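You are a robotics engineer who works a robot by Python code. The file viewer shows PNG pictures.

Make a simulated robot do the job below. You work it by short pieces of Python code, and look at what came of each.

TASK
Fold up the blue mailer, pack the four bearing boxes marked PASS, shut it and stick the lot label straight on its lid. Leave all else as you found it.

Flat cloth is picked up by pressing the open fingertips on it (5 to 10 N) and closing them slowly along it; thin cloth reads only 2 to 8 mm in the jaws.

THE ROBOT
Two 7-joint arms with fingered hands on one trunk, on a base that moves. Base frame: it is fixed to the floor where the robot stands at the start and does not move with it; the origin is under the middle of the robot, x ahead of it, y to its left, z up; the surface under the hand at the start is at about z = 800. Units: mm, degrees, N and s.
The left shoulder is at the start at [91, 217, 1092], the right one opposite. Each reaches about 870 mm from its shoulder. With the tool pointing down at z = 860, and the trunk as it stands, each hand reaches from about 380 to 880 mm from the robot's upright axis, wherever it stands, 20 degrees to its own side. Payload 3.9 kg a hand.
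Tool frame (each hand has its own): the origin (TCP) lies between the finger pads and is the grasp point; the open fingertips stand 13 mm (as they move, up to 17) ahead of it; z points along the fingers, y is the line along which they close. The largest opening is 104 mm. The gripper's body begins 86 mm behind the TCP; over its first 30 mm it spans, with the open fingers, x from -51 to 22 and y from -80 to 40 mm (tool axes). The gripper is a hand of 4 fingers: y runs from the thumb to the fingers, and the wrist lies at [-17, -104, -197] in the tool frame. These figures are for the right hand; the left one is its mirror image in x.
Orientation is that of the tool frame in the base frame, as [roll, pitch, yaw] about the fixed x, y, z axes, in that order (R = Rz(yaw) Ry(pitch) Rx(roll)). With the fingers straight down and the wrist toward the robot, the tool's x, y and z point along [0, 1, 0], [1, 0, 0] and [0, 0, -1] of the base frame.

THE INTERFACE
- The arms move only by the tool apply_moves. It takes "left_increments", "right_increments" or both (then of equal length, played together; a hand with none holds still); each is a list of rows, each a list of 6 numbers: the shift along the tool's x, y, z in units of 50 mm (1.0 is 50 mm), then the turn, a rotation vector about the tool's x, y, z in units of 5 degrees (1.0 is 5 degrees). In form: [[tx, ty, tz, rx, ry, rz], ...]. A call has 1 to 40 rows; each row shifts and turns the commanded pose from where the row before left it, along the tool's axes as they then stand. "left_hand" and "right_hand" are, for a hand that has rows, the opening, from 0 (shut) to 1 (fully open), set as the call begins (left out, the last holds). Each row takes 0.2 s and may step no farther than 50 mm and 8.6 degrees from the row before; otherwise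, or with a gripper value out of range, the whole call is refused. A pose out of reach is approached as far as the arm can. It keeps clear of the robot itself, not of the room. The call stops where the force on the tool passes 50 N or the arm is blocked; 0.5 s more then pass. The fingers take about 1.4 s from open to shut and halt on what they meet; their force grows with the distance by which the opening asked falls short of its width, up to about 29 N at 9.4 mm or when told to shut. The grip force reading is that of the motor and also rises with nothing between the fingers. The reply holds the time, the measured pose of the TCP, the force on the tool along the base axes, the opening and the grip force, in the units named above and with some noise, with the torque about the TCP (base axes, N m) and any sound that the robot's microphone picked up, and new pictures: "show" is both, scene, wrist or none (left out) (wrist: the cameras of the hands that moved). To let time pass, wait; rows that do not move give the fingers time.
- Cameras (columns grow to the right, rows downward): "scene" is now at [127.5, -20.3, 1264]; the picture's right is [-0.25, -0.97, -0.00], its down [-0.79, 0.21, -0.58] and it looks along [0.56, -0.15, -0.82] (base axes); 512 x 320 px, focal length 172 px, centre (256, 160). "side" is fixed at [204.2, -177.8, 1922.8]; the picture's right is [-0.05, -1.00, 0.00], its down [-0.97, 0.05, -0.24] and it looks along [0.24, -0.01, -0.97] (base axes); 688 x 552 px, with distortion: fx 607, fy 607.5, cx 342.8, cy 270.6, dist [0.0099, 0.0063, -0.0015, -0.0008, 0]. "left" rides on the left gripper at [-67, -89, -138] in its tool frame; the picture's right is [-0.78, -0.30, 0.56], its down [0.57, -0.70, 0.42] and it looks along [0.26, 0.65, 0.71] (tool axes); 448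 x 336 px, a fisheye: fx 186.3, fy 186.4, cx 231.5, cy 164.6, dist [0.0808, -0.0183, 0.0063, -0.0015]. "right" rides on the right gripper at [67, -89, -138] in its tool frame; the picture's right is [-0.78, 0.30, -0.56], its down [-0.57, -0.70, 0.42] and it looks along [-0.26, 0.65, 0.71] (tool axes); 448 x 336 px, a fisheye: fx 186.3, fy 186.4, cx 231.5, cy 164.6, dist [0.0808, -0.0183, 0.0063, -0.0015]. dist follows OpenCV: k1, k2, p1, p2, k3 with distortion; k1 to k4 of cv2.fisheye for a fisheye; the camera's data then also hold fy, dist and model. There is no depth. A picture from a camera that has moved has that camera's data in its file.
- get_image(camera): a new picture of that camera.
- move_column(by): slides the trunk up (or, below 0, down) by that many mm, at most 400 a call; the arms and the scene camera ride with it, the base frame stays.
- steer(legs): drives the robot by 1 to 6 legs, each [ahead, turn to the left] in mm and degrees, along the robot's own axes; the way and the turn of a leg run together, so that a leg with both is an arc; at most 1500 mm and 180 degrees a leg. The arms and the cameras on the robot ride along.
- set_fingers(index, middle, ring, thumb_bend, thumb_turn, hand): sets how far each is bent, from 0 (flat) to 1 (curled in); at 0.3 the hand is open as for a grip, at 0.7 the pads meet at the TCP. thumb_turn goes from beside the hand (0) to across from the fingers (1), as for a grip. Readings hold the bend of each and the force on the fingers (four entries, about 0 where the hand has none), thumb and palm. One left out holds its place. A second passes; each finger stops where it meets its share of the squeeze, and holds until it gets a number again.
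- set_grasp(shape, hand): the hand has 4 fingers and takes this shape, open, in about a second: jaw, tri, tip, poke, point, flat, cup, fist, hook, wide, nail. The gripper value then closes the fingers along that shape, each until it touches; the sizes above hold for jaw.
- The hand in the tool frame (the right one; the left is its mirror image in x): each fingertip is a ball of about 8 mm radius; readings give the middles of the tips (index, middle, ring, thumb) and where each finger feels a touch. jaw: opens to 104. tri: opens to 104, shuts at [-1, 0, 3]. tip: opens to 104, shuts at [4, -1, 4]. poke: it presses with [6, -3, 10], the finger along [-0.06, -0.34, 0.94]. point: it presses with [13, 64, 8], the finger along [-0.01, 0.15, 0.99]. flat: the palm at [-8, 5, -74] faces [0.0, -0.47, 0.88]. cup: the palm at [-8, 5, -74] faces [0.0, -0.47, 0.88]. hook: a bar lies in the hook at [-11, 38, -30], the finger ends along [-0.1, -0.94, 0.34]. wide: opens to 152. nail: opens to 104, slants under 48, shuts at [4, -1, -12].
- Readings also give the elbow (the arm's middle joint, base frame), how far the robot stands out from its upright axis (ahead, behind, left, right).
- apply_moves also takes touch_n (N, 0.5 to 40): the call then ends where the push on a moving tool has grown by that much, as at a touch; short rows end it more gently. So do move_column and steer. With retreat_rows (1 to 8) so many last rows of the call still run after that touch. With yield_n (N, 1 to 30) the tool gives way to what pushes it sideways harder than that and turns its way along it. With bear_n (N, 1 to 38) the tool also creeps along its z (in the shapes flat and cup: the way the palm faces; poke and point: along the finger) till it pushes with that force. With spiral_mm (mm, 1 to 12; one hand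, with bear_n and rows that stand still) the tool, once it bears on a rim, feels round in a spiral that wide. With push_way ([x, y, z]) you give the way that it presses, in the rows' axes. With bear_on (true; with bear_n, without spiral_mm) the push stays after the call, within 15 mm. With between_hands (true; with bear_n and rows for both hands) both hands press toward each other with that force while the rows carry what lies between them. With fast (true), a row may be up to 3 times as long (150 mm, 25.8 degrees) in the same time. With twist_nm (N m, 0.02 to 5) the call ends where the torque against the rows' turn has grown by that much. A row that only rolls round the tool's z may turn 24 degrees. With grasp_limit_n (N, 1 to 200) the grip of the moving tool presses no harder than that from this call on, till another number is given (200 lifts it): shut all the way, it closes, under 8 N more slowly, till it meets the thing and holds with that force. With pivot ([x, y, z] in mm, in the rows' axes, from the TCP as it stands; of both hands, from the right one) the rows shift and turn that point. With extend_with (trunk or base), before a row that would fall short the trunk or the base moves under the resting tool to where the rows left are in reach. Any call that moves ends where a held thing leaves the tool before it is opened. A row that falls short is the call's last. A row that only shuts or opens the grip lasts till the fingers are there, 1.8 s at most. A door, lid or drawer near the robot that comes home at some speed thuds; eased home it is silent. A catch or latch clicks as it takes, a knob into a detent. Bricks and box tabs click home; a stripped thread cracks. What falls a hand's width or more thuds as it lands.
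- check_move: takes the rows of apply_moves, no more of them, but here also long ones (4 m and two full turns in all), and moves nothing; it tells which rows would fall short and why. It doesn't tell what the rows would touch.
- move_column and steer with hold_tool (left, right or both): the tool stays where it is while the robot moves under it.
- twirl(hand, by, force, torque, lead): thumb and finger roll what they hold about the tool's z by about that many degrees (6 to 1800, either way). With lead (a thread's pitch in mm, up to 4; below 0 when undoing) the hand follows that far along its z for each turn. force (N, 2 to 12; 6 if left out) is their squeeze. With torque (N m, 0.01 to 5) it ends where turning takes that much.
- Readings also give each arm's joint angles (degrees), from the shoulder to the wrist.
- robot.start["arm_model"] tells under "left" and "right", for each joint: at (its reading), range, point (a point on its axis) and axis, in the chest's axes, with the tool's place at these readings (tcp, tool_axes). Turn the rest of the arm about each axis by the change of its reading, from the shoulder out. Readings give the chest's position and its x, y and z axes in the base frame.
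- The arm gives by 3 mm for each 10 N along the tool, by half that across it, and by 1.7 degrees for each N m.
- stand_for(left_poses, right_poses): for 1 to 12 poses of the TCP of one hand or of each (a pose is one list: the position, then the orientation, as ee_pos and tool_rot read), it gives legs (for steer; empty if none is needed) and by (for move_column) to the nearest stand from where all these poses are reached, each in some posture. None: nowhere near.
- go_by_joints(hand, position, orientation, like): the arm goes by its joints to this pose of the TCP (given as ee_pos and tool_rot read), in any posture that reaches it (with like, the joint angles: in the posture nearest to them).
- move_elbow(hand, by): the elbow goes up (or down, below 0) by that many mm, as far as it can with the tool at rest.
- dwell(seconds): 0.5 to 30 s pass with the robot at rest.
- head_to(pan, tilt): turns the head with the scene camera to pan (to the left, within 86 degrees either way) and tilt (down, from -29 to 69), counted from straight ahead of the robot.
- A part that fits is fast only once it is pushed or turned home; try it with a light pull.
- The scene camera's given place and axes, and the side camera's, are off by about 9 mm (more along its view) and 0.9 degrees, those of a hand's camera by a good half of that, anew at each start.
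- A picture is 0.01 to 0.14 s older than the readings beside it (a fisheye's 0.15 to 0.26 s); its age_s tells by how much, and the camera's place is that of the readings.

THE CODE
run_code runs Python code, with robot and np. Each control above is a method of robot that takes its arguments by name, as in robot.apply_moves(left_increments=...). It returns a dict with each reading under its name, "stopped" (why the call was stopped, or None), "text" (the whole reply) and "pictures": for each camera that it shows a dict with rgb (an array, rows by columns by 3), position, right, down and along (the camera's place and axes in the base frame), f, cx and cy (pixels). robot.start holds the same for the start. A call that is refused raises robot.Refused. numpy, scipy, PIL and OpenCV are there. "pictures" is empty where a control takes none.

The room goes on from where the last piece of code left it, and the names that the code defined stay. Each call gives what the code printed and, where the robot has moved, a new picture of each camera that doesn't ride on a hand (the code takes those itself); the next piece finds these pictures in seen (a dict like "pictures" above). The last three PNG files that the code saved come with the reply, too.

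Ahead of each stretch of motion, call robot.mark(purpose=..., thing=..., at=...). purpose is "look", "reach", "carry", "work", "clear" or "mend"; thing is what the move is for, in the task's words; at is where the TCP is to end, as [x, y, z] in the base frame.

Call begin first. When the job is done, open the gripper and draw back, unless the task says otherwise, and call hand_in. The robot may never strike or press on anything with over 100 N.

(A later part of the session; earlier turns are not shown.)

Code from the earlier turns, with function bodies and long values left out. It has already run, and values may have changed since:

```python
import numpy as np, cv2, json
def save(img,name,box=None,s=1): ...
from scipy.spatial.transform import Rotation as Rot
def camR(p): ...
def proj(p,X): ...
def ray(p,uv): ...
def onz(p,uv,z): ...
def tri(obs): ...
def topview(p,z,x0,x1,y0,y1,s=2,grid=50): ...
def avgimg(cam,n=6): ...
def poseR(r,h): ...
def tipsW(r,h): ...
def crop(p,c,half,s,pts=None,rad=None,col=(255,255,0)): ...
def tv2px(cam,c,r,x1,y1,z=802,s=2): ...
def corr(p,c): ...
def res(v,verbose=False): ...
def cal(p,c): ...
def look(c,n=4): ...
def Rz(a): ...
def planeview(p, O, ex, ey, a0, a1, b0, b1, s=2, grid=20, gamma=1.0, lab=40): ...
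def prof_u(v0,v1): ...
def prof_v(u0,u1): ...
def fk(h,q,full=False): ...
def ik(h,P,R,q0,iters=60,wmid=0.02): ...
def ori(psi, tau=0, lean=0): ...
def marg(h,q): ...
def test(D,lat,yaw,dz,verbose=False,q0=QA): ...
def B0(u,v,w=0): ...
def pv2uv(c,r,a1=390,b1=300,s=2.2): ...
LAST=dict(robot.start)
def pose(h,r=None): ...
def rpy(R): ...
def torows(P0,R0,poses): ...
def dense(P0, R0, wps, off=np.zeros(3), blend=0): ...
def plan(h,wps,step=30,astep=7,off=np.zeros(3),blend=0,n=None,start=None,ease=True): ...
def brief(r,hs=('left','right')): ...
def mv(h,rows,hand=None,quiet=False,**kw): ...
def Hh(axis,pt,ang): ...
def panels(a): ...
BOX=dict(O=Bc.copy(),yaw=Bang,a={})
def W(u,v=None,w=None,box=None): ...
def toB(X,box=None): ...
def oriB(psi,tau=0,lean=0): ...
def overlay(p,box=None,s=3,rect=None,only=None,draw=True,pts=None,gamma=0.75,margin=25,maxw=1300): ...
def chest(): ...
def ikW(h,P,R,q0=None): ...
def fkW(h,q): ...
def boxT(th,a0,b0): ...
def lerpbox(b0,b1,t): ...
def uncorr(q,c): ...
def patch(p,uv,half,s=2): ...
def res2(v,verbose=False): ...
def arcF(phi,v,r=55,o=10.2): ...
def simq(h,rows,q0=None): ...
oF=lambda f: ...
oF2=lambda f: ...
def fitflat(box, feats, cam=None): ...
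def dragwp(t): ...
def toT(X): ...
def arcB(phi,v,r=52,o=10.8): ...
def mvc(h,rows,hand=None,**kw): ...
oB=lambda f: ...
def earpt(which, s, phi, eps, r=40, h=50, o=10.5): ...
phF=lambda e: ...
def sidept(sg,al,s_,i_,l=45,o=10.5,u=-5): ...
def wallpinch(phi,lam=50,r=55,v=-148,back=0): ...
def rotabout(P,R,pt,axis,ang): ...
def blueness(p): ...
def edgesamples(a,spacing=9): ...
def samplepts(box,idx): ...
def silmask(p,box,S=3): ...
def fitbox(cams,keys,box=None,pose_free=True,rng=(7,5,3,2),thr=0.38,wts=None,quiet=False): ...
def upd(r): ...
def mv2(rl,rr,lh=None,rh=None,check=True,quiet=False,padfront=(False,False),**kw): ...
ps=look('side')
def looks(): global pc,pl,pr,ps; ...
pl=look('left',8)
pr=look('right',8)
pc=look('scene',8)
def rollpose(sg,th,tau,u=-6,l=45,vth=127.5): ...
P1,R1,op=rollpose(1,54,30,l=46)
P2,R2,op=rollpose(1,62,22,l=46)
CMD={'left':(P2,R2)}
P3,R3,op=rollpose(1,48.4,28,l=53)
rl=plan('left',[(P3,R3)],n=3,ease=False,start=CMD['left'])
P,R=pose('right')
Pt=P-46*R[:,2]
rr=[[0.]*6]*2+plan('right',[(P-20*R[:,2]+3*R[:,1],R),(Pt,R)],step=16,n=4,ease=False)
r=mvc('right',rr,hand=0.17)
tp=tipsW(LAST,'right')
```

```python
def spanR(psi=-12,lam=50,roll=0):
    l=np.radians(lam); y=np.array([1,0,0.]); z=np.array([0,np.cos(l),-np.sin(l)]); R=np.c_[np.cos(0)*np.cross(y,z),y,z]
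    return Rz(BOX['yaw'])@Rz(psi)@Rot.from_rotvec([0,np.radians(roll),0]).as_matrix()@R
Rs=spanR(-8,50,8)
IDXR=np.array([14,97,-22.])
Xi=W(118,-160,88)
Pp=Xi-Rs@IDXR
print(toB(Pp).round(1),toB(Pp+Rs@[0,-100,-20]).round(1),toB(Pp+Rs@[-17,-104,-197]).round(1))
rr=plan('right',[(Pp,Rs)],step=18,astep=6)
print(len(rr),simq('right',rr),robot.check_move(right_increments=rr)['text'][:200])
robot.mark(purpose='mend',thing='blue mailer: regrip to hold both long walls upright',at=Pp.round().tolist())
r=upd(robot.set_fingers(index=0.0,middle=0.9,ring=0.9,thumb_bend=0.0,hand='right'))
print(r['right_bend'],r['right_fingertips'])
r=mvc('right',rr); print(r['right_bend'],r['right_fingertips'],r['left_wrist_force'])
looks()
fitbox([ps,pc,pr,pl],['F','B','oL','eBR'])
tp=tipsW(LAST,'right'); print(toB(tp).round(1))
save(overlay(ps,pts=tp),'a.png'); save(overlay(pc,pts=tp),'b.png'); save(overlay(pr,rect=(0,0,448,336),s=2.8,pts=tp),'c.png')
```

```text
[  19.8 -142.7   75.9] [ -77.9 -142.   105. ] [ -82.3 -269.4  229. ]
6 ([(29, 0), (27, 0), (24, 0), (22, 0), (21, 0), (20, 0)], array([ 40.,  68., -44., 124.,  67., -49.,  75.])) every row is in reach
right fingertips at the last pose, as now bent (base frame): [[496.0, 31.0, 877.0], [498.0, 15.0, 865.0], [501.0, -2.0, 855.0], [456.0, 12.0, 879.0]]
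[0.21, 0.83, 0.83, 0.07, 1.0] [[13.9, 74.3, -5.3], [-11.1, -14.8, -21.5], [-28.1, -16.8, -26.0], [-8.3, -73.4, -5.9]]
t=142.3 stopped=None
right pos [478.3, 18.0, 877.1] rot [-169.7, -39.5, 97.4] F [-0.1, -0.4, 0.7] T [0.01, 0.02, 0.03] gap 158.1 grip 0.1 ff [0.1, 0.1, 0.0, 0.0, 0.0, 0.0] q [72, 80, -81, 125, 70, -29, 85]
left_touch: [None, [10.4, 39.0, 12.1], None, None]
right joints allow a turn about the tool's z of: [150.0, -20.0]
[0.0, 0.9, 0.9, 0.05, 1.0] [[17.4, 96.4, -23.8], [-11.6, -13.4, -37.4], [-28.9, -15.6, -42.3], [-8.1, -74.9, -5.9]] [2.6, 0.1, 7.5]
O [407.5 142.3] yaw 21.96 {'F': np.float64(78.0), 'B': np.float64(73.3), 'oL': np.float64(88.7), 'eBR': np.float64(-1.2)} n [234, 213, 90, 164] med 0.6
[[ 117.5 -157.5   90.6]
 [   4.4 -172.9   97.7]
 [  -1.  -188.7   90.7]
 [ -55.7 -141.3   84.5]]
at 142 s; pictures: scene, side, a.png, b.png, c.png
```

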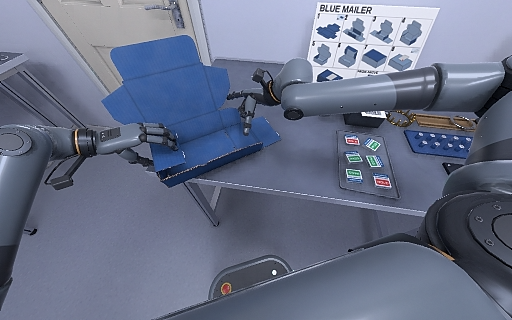

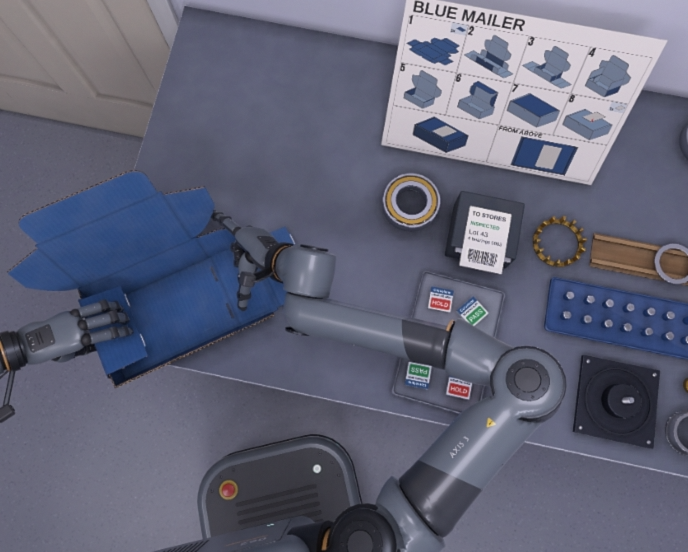

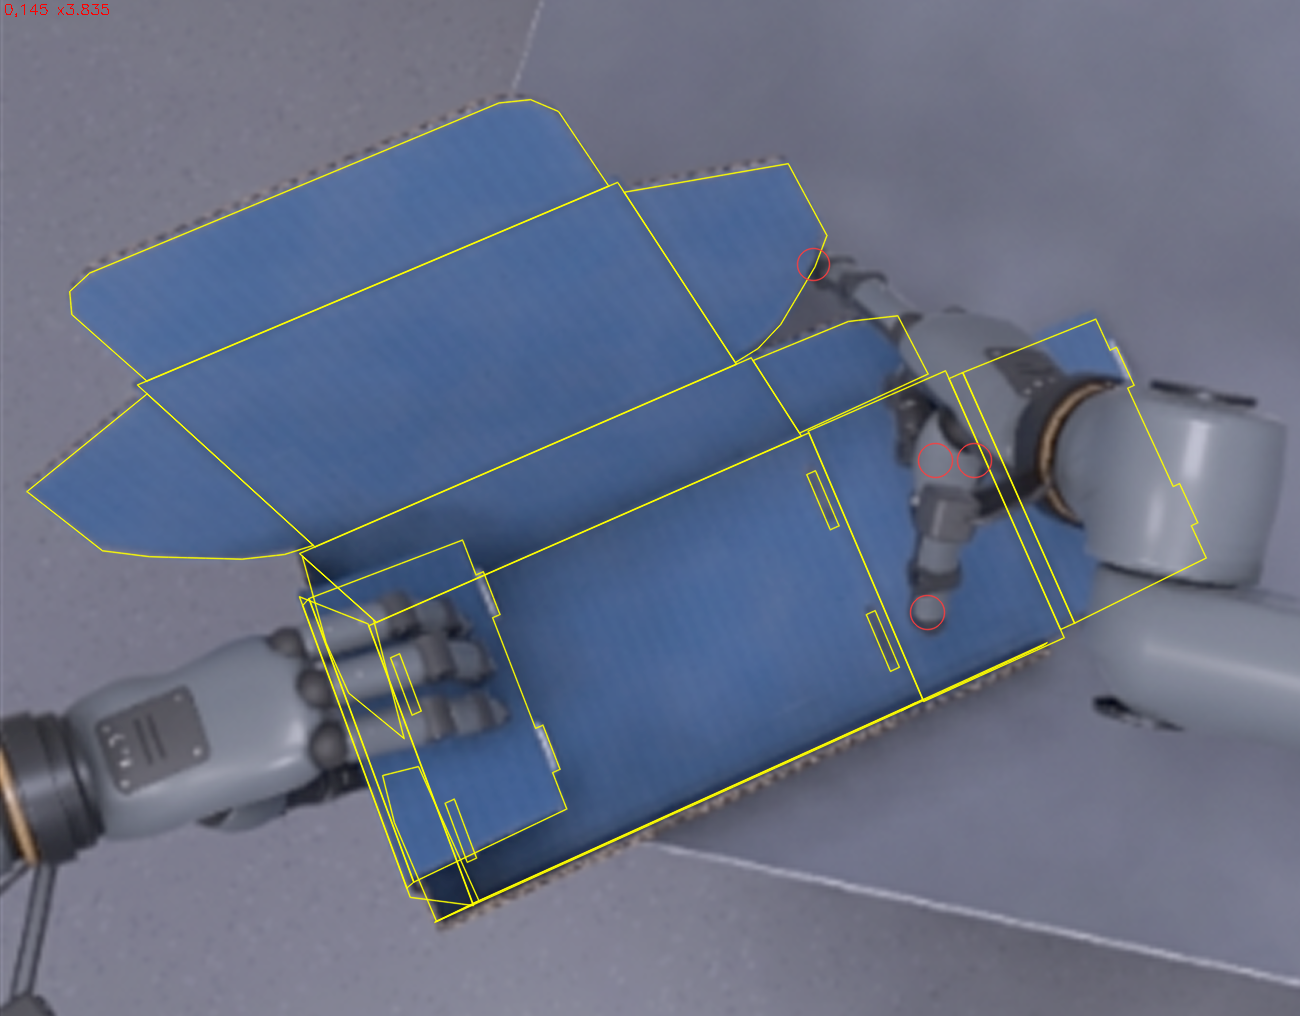

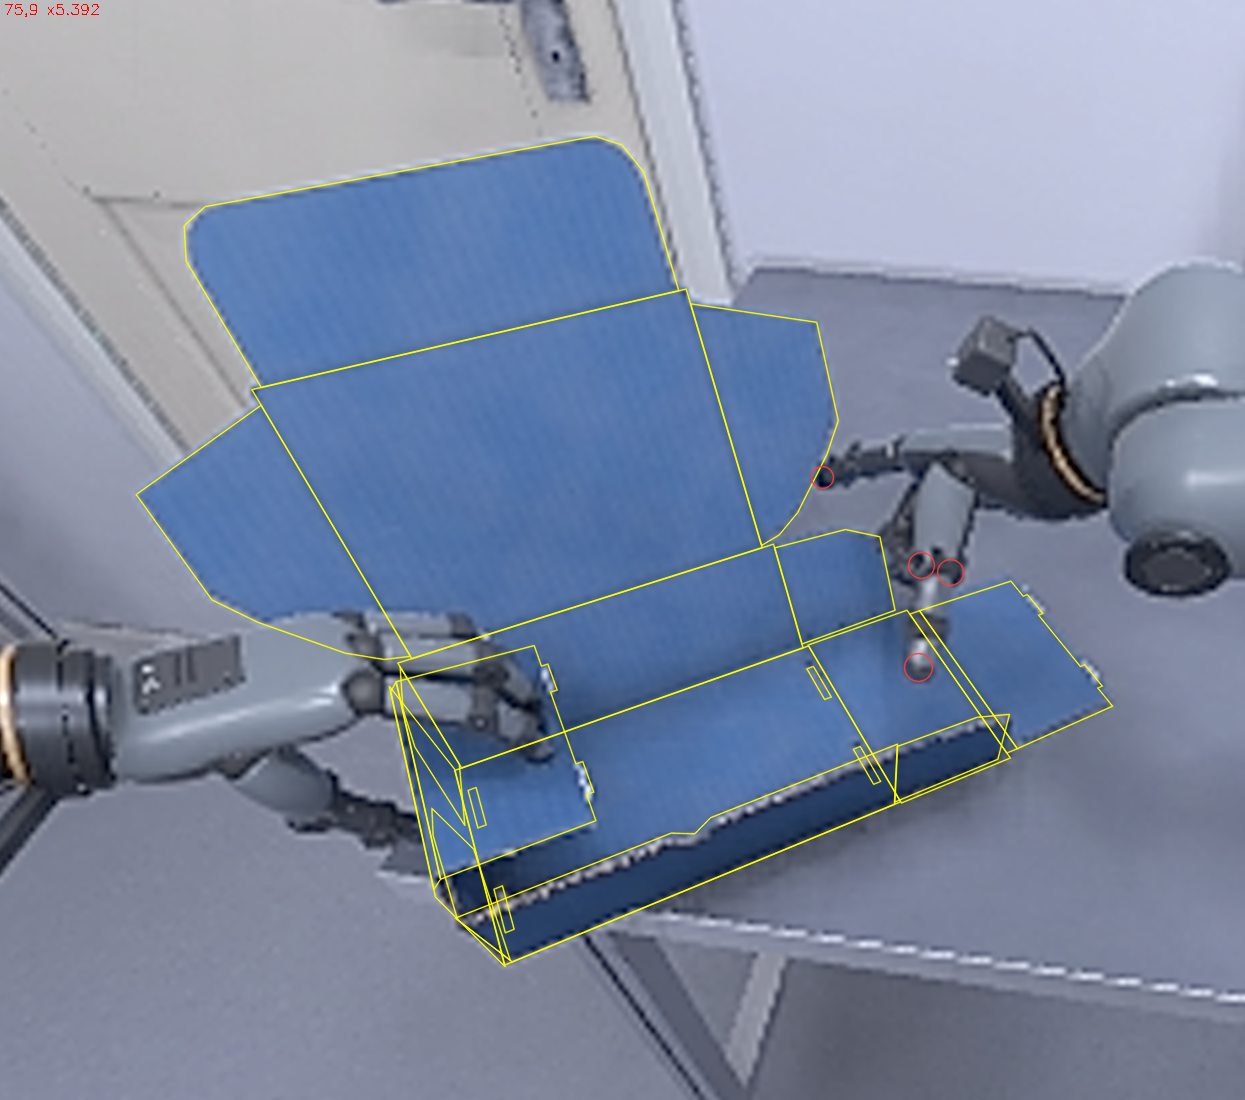

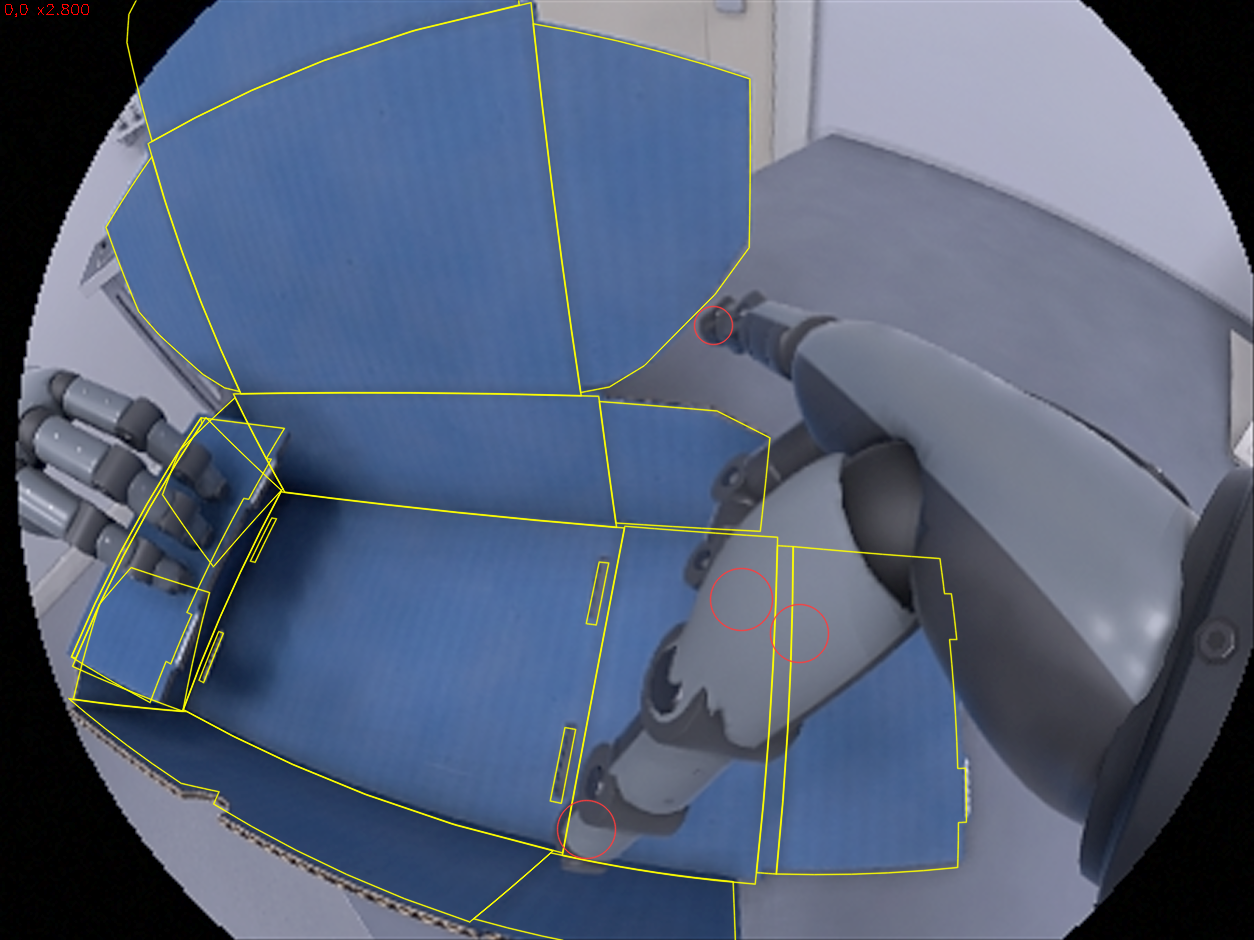

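```python
ps=look('side',8); pc=look('scene',8); pr=look('right',8); pl=look('left',8)
save(overlay(ps,rect=(200,200,290,320),s=9,draw=False,pts=tp,gamma=0.6),'a.png'); save(overlay(pc,rect=(215,70,290,145),s=13,draw=False,pts=tp,gamma=0.6),'b.png'); save(overlay(pl,rect=(170,90,290,200),s=9,draw=False,pts=tp,gamma=0.6),'c.png')
```

```text
at 142 s; pictures: a.png, b.png, c.png
```

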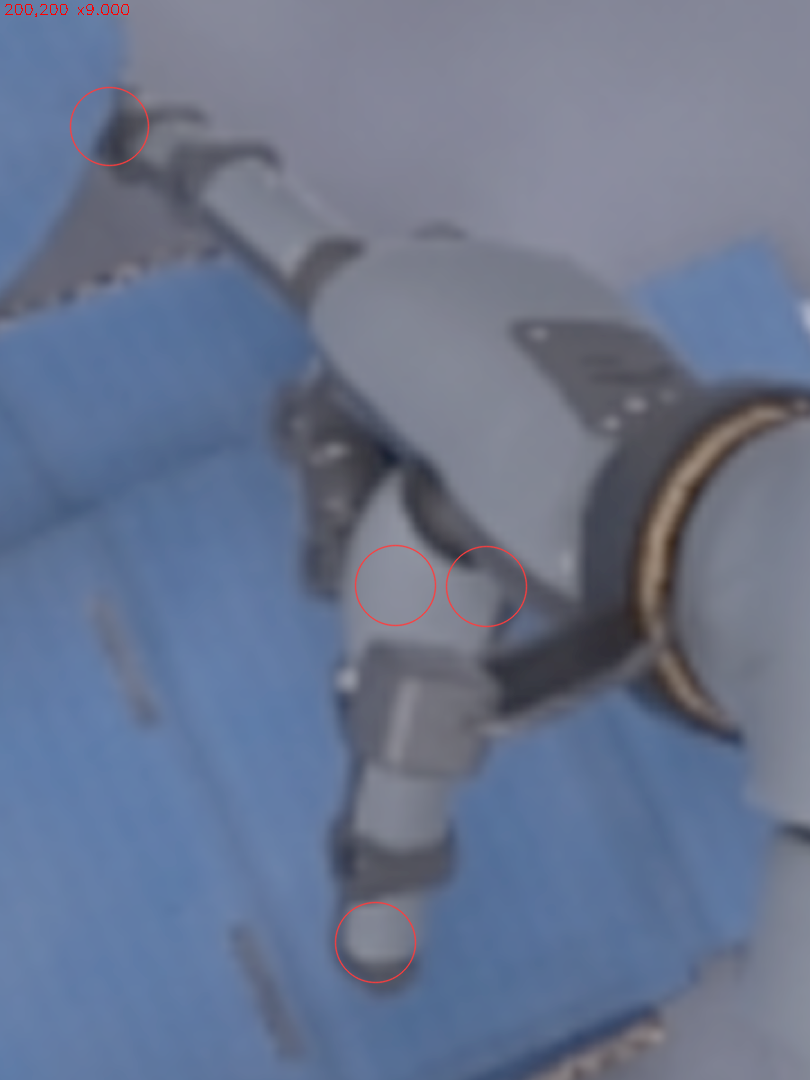

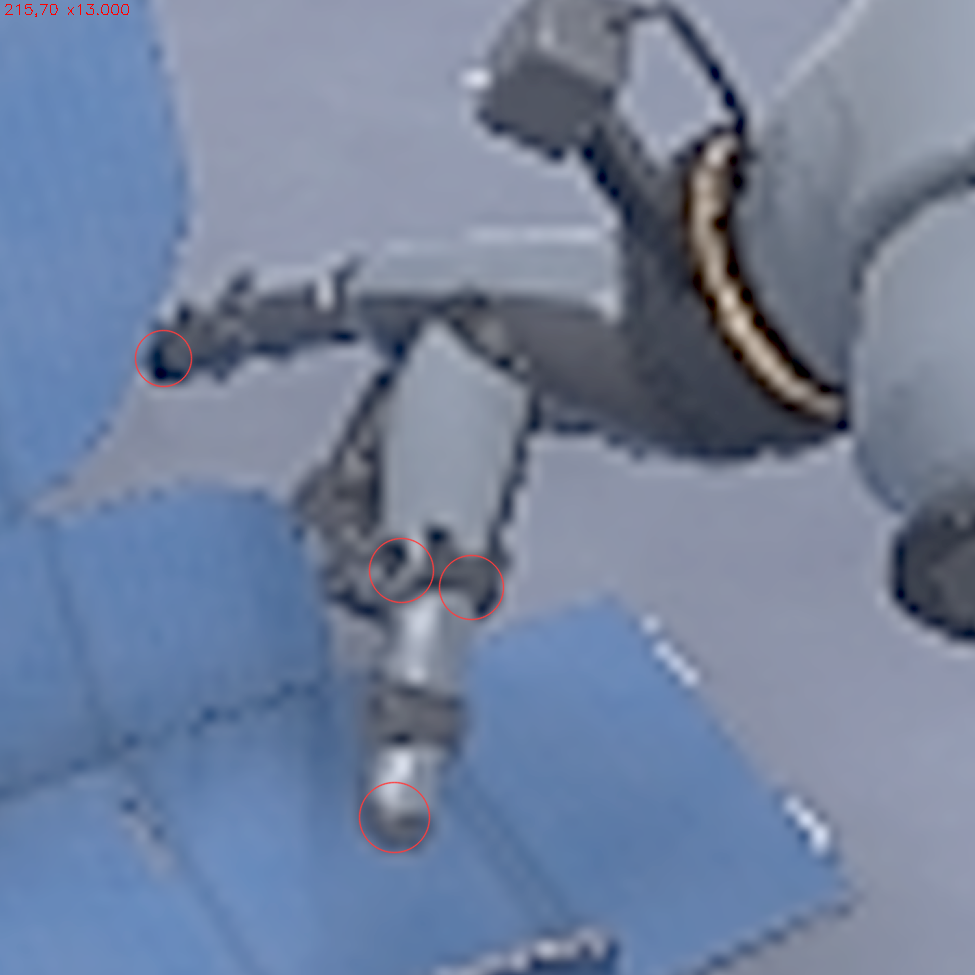

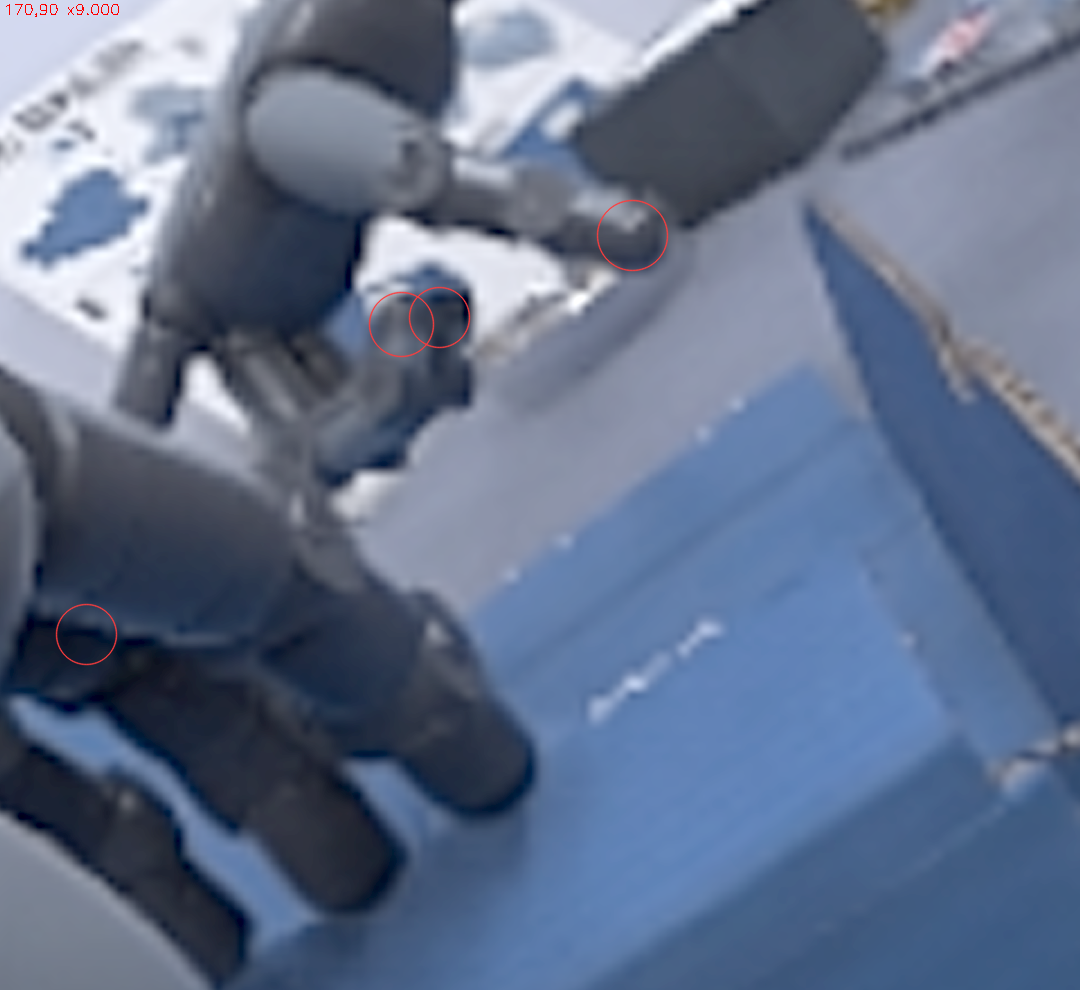

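```python
P,R=pose('right')
A=lambda x,y:(200+x/9,200+y/9); Bc=lambda x,y:(215+x/13,70+y/13); C=lambda x,y:(170+x/9,90+y/9)
pts={'thumbtip':[(ps,A(381,948)),(pc,Bc(402,815)),(pl,C(628,228))],
'thumbIP':[(ps,A(394,858)),(pc,Bc(418,715)),(pl,C(540,205))],
'thumbMCP':[(pc,Bc(440,570)),(pl,C(415,172))],
'idxtip':[(ps,A(115,135)),(pc,Bc(170,360))],
'idxDIP':[(ps,A(165,145)),(pc,Bc(208,343))],
'idxPIP':[(ps,A(222,180)),(pc,Bc(250,315))],
'idxMCP':[(ps,A(330,290)),(pc,Bc(350,300)),(pl,C(170,330))]}
for k,o in pts.items():
    X,e=tri(o); print(k,(R.T@(X-P)).round(1),toB(X).round(1),np.round(e,1))
```

```text
thumbtip [ -8.  -76.1  -7.7] [ -56.8 -142.3   86. ] [0.7 0.5 1. ]
thumbIP [ -3.8 -64.6 -26.1] [ -44.5 -152.7  101.1] [1.6 0.7 1.8]
thumbMCP [  2.  -45.8 -53.6] [ -24.5 -168.8  123.1] [1.9 1.9]
idxtip [ 17.1  93.8 -24.9] [ 115.  -158.    91.7] [0.2 0.2]
idxDIP [ 14.2  85.  -36.2] [ 105.9 -166.4   99.6] [0.1 0.1]
idxPIP [ 15.4  67.1 -52.7] [  88.9 -173.7  115.3] [1.2 1.2]
idxMCP [ 11.8  31.6 -74.4] [  53.6 -185.7  134.5] [1.7 2.1 1.2]
at 142 s; pictures: none, as the robot has not moved
```

```python
IDXR=np.array([17.4,96.4,-23.8]); THR=np.array([-8.1,-74.9,-5.9])
def frame2(a,b):
    a=a/np.linalg.norm(a); b=b-a*(a@b); b/=np.linalg.norm(b); return np.c_[a,b,np.cross(a,b)]
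def spanR(dw,dv=-18,lam=66):
    L=np.linalg.norm(IDXR-THR); d=np.array([np.sqrt(L*L-dv*dv-dw*dw),dv,dw]); l=np.radians(lam)
    return Rz(BOX['yaw'])@frame2(d,np.array([0,np.cos(l),-np.sin(l)]))@frame2(IDXR-THR,np.array([0,0,1.])).T
Rh=spanR(-24)
wps=[(W(110,-149,76),spanR(-18,-16,60)),(W(103,-145,65),Rh),(W(90,-145,68),Rh),(W(77,-145,69),Rh)]
for p_,R_ in wps: print(toB(p_+R_@(THR-IDXR)).round(1), toB(p_+R_@(np.array([-17,-104,-197])-IDXR)).round(1))
rr=plan('right',wps,step=11,astep=5,off=IDXR,blend=4)
print(len(rr),simq('right',rr))
Pe=wps[-1][0]-Rh@IDXR
robot.mark(purpose='work',thing='blue mailer: hold back and front wall upright',at=Pe.round().tolist())
r=mvc('right',rr); print(r['left_wrist_force'],r['left_torque'])
looks()
BOX['a']['B']=88
fitbox([ps,pc,pr,pl],['F','B','oL','eBR'])
tp=tipsW(LAST,'right'); print(toB(tp).round(1))
save(overlay(ps,pts=tp),'a.png'); save(overlay(pl,rect=(170,70,330,210),s=7,pts=tp),'b.png'); save(overlay(pr,rect=(0,0,448,336),s=2.8,pts=tp),'c.png')
```

```text
[ -62.4 -133.    94. ] [ -64.9 -233.4  259.4]
[ -68.5 -127.    89. ] [ -63.3 -210.5  263.5]
[ -81.5 -127.    92. ] [ -76.3 -210.5  266.5]
[ -94.5 -127.    93. ] [ -89.3 -210.5  267.5]
9 ([(19, 0), (20, 0), (20, 0), (21, 0), (21, 0), (20, 0), (17, 0), (16, 0), (15, 0)], array([ 60.,  71., -60., 129.,  70., -65.,  84.]))
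t=144.5 stopped=None
right pos [435.3, 11.2, 871.8] rot [-162.2, -21.2, 93.3] F [1.8, -0.1, 1.3] T [0.04, -0.09, 0.01] gap 158.2 grip 0.9 ff [2.0, 0.1, 0.1, 0.0, 0.0, 0.0] q [82, 76, -84, 130, 74, -52, 88]
left_touch: [None, [11.1, 39.3, 12.8], None, None]
right_touch: [[15.2, 89.2, -21.8], None, None, None]
right joints allow a turn about the tool's z of: [140.0, -230.0]
[1.6, -1.6, 6.8] [-0.23, -0.18, 0.06]
O [407.6 141.5] yaw 21.85 {'F': np.float64(78.0), 'B': np.float64(90.8), 'oL': np.float64(88.2), 'eBR': np.float64(7.1)} n [212, 201, 64, 167] med 0.67
[[  76.8 -146.6   69.8]
 [ -32.1 -154.7  102.3]
 [ -38.4 -171.6  101. ]
 [ -93.8 -126.2   94.6]]
at 145 s; pictures: scene, side, a.png, b.png, c.png
```

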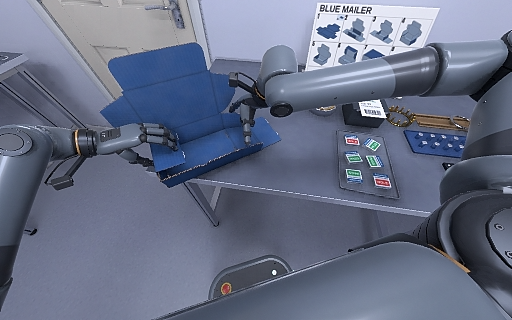

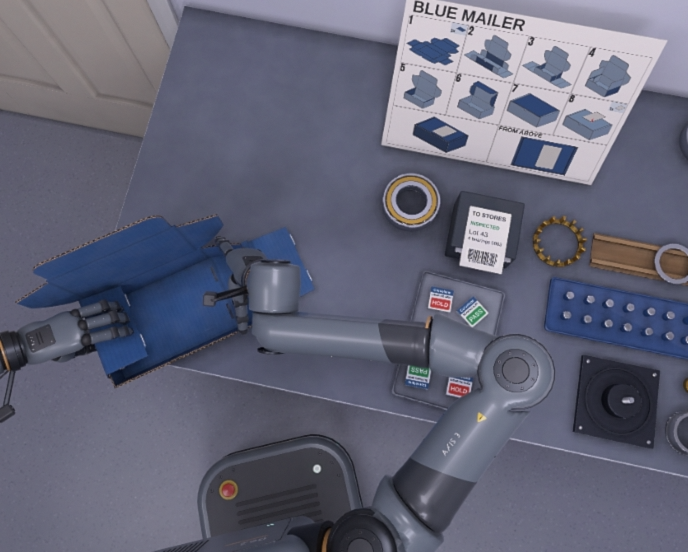

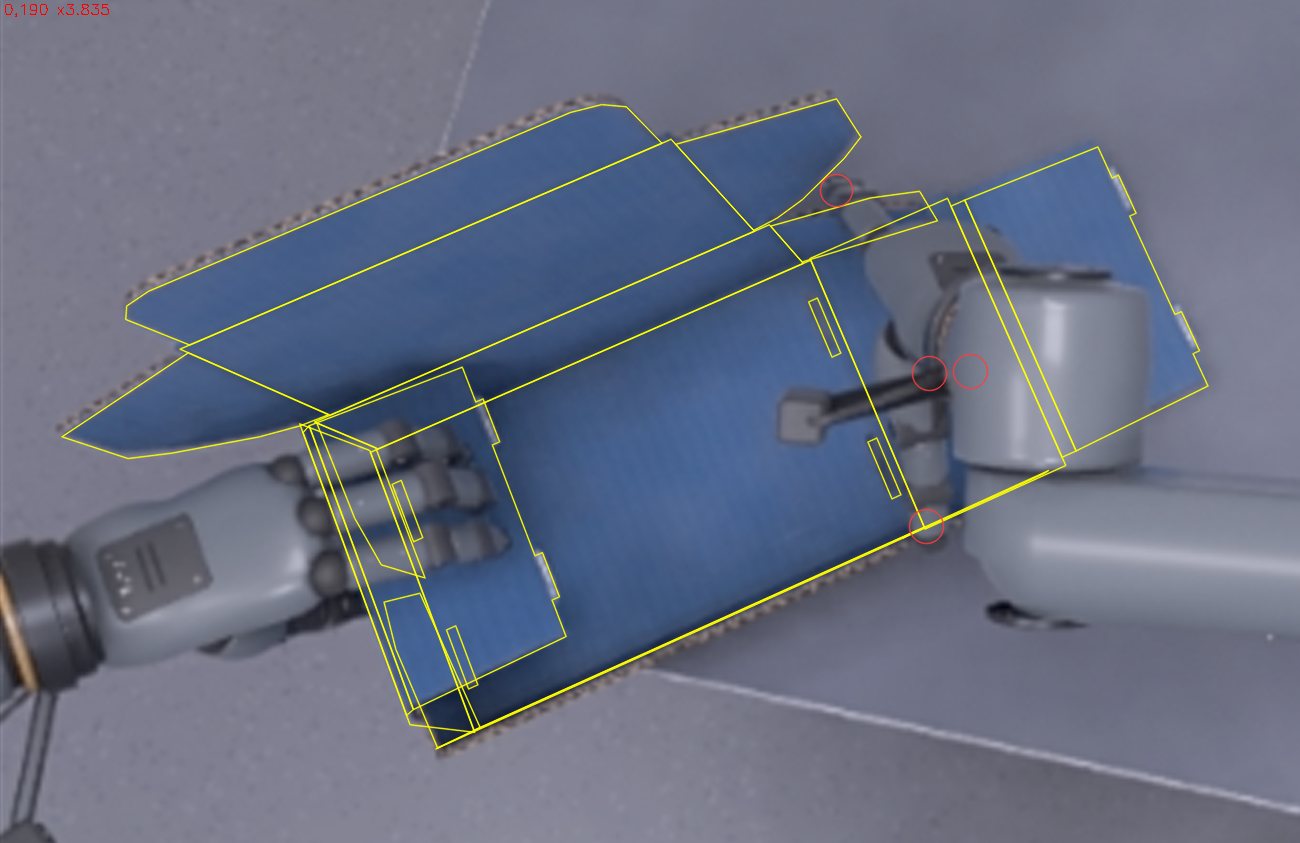

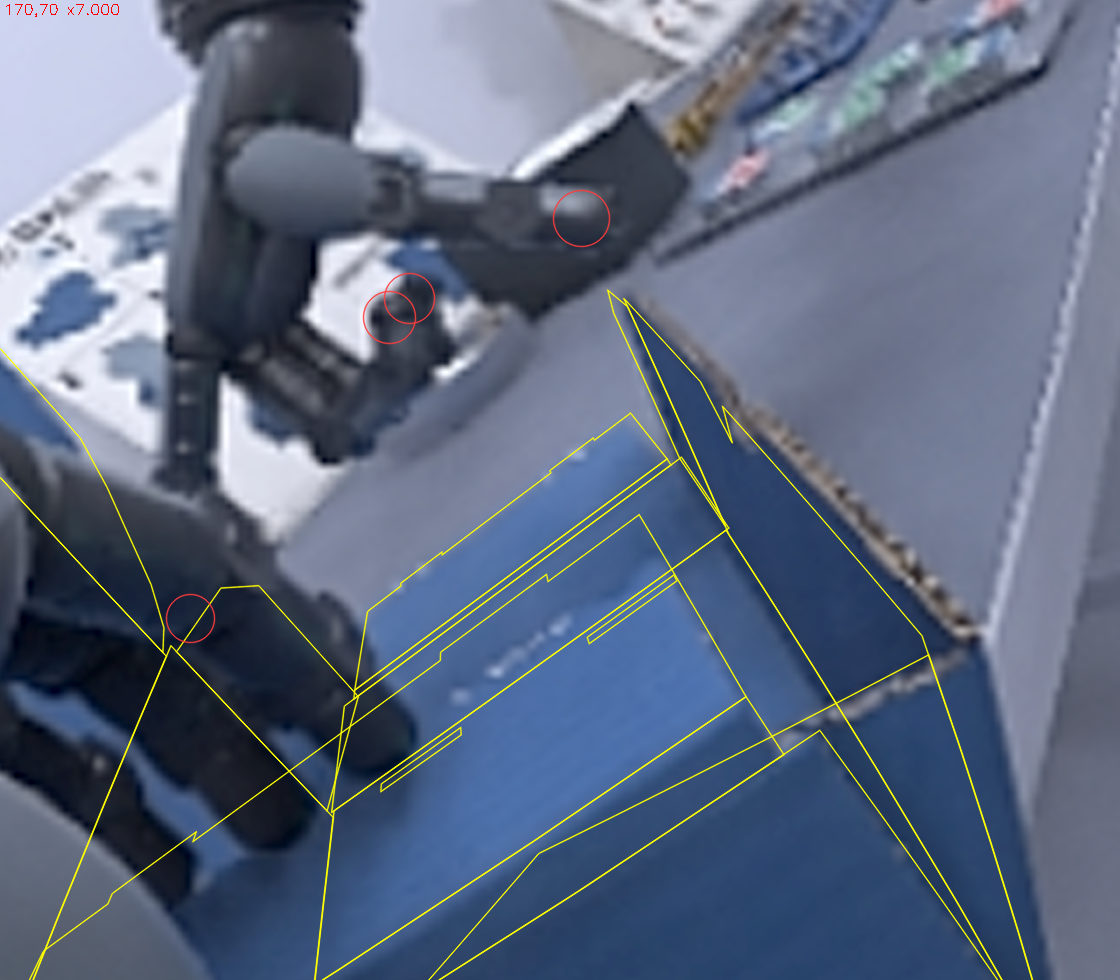

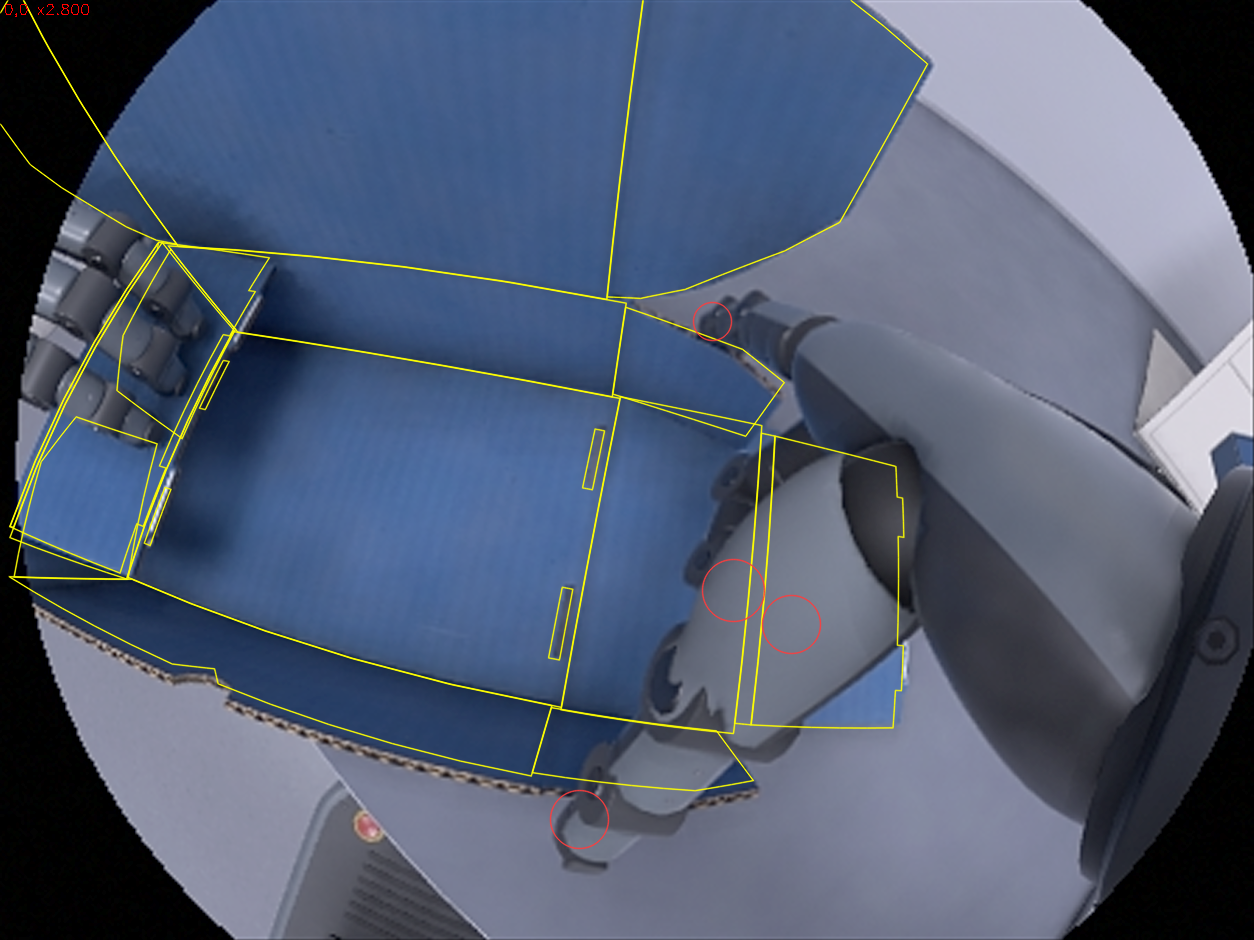

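```python
def fitedge(p,uv,mk,rng):
    # mk(angle)-> two 3D points (box frame) of a line; find the angle whose line the pixel's ray meets
    d=ray(p,uv)[0]; best=[]
    for a in rng:
        A_,B_=[W(x) for x in mk(a)]; n=np.cross(B_-A_,d); n/=np.linalg.norm(n); best.append(abs(n@(A_-p['position'])))
    return rng[int(np.argmin(best))]
mkF=lambda a,r=74.5:[np.array([-74-r*np.cos(np.radians(a)),v,-1.2+r*np.sin(np.radians(a))]) for v in(-100,100)]
rg=np.arange(60,100,0.1)
for uv in [(100,643),(300,735),(420,770),(520,789)]: print('R',fitedge(pr,(uv[0]/2.8,uv[1]/2.8),mkF,rg))
for uv in [(790,437),(900,560),(950,615)]: print('L',fitedge(pl,(170+uv[0]/7,70+uv[1]/7),mkF,rg))
for uv in [(520,718),(780,605),(880,560)]: print('S',fitedge(ps,(uv[0]/3.835,190+uv[1]/3.835),mkF,rg))
```

```text
R 73.8000000000002
R 72.70000000000019
R 73.1000000000002
R 74.0000000000002
L 74.0000000000002
L 74.70000000000022
L 74.80000000000021
S 75.80000000000022
S 74.4000000000002
S 74.30000000000021
at 145 s; pictures: none, as the robot has not moved
```

```python
BOX['a']['F']=74
Rl=spanR(-3)
wps=[(W(71.5,-145,69),spanR(-16)),(W(71,-145,69),Rl)]
for p_,R_ in wps: print(toB(p_+R_@(THR-IDXR)).round(1))
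rr=plan('right',wps,step=8,astep=3,off=IDXR,n=4,ease=False)
Pe=wps[-1][0]-Rl@IDXR
Pl,Rl_=CMD['left']; Pl2=Pl+[0,0,4]
rl=[[0.]*6]*4+torows(Pl,Rl_,[(Pl2,Rl_)])
robot.mark(purpose='work',thing='blue mailer: hold back and front wall upright',at=Pe.round().tolist())
r=mv2(rl,rr); CMD['left']=(Pl2,Rl_)
print(toB(tipsW(LAST,'right')).round(1))
pr=look('right'); tp=tipsW(LAST,'right')
save(overlay(pr,rect=(0,0,448,336),s=2.8,pts=tp),'c.png')
pl=look('left'); save(overlay(pl,rect=(170,70,330,210),s=7,pts=tp),'b.png')
```

```text
[-100.9 -127.    85. ]
[-102.2 -127.    72. ]
t=146.0 stopped=None
left pos [368.7, 224.8, 870.7] rot [152.3, 0.2, 21.7] F [0.5, -0.5, 4.3] T [-0.12, -0.08, 0.0] gap 62.7 grip 0.1 ff [0.0, 4.1, 0.0, 0.0, 0.1, 0.0] q [9, 48, 0, 122, 103, -72, -44]
right pos [428.7, 8.3, 860.2] rot [-169.3, -22.7, 96.7] F [1.2, -0.2, 0.4] T [0.01, -0.11, -0.04] gap 161.7 grip 0.2 ff [1.5, 0.1, 0.0, 0.0, 0.0, 0.0] q [77, 79, -85, 135, 59, -48, 94]
left_touch: [None, [11.5, 37.6, 13.1], None, None]
right_touch: [[15.2, 92.6, -23.2], None, None, None]
left joints allow a turn about the tool's z of: [160.0, -180.0]
right joints allow a turn about the tool's z of: [140.0, -30.0]
[[  70.9 -146.8   72.4]
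 [ -42.8 -154.8   89.6]
 [ -48.7 -171.8   87.8]
 [-103.5 -127.2   74.4]]
at 147 s; pictures: scene, side, c.png, b.png
```

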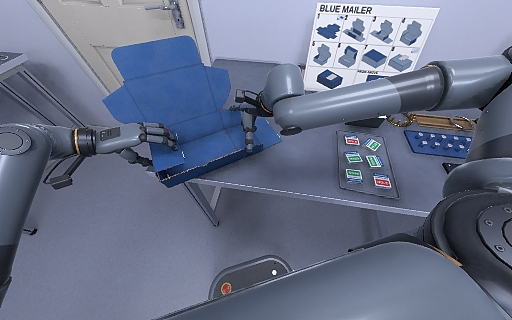

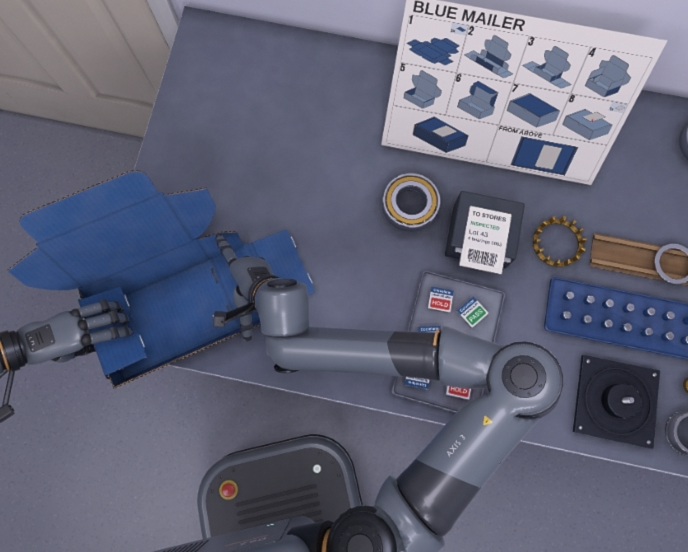

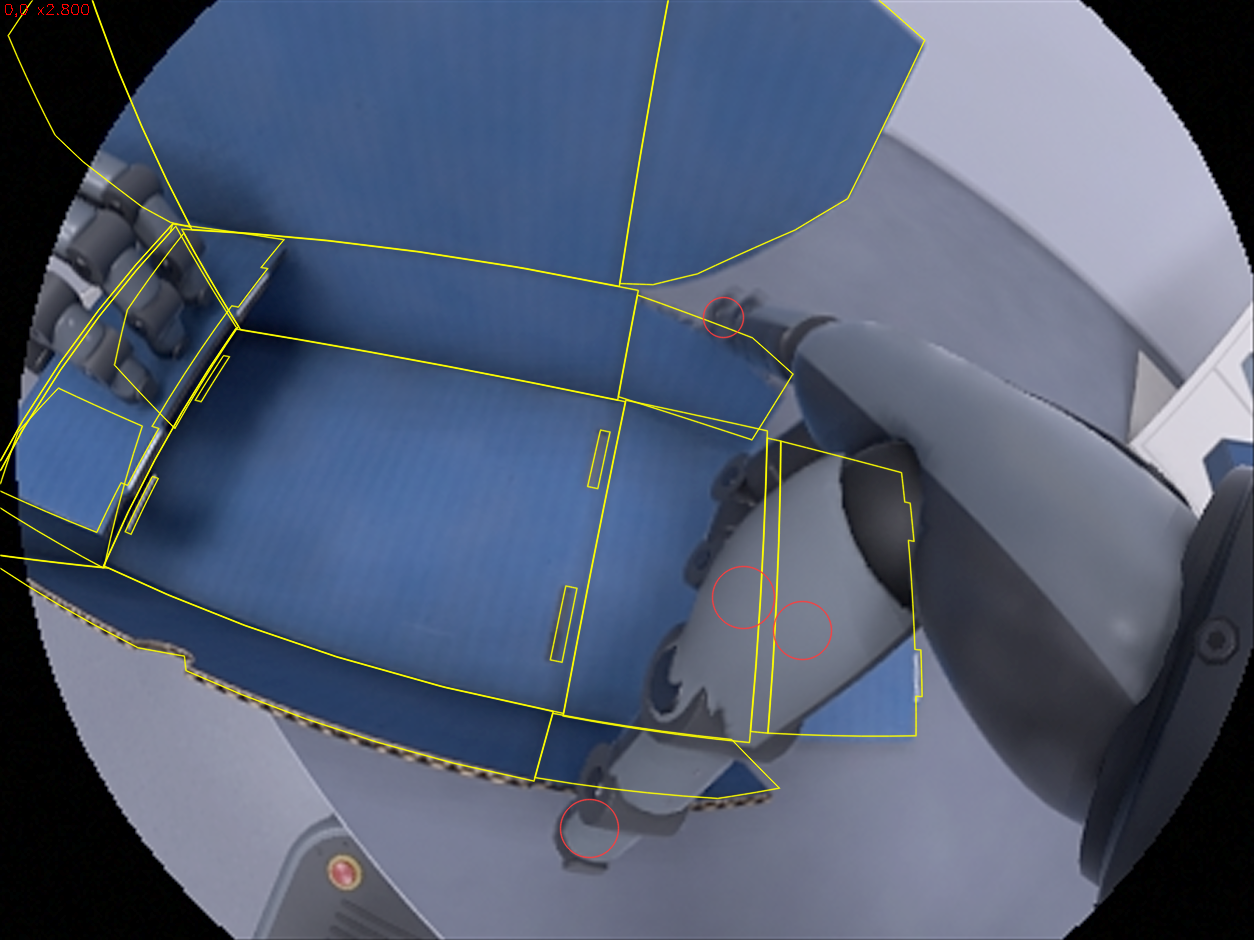

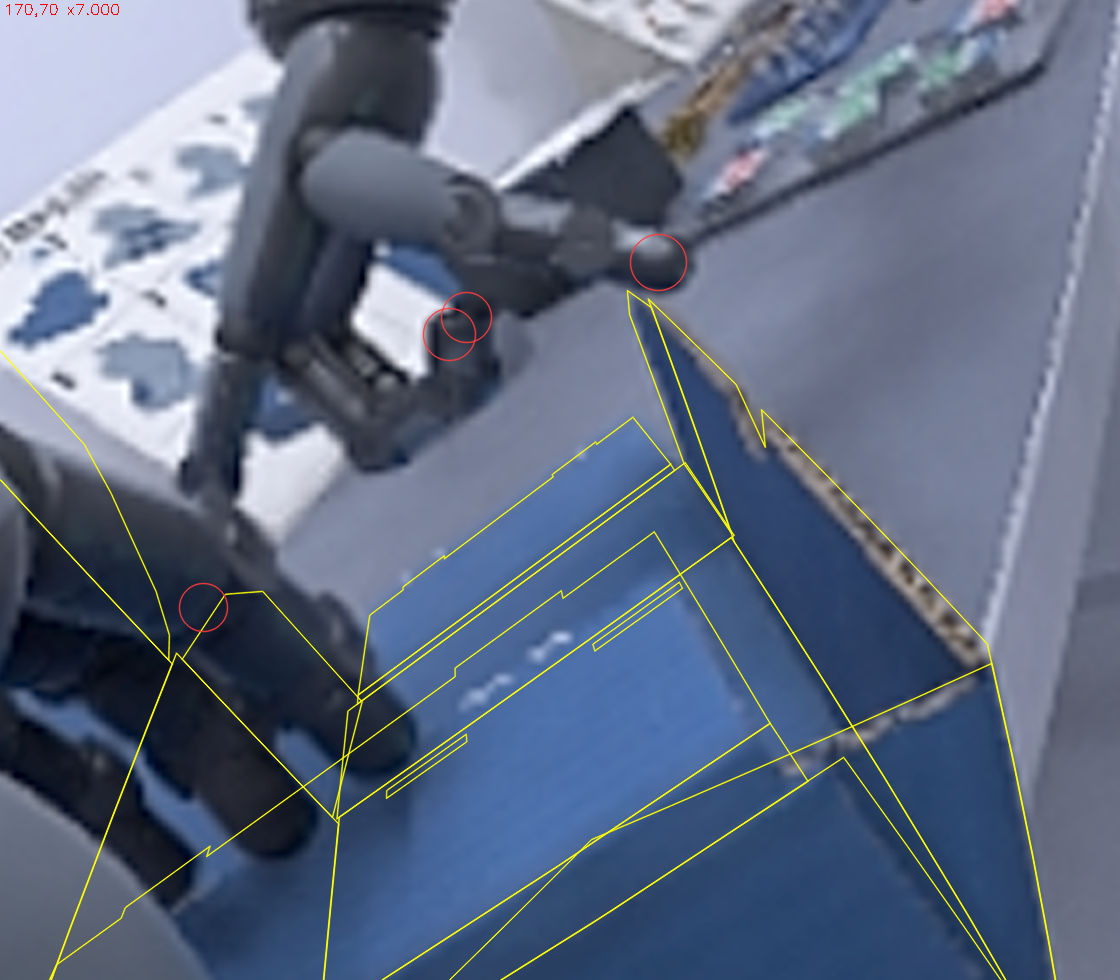

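```python
def rd():
    r=robot.get_image(camera='right')
    return r
r=rd(); print([k for k in r.keys()][:40])
looks()
BOX['a'].update(B=73,eBR=10)
fitbox([ps,pc,pr,pl],['B','oL','eBR'])
if 'right_fingertips' in r: upd(r); brief(r)
tp=tipsW(LAST,'right'); print(toB(tp).round(1))
save(overlay(ps,pts=tp),'a.png'); save(overlay(pr,rect=(0,0,448,336),s=2.8,pts=tp),'c.png')
```

```text
['stopped', 'text', 'taken', 'pictures']
O [406.2 141.8] yaw 21.18 {'B': np.float64(72.9), 'oL': np.float64(87.5), 'eBR': np.float64(7.1)} n [131, 211, 43, 143] med 0.84
[[  73.8 -146.8   72.4]
 [ -39.8 -156.1   89.6]
 [ -45.5 -173.2   87.8]
 [-100.8 -129.2   74.4]]
at 147 s; pictures: a.png, c.png
```

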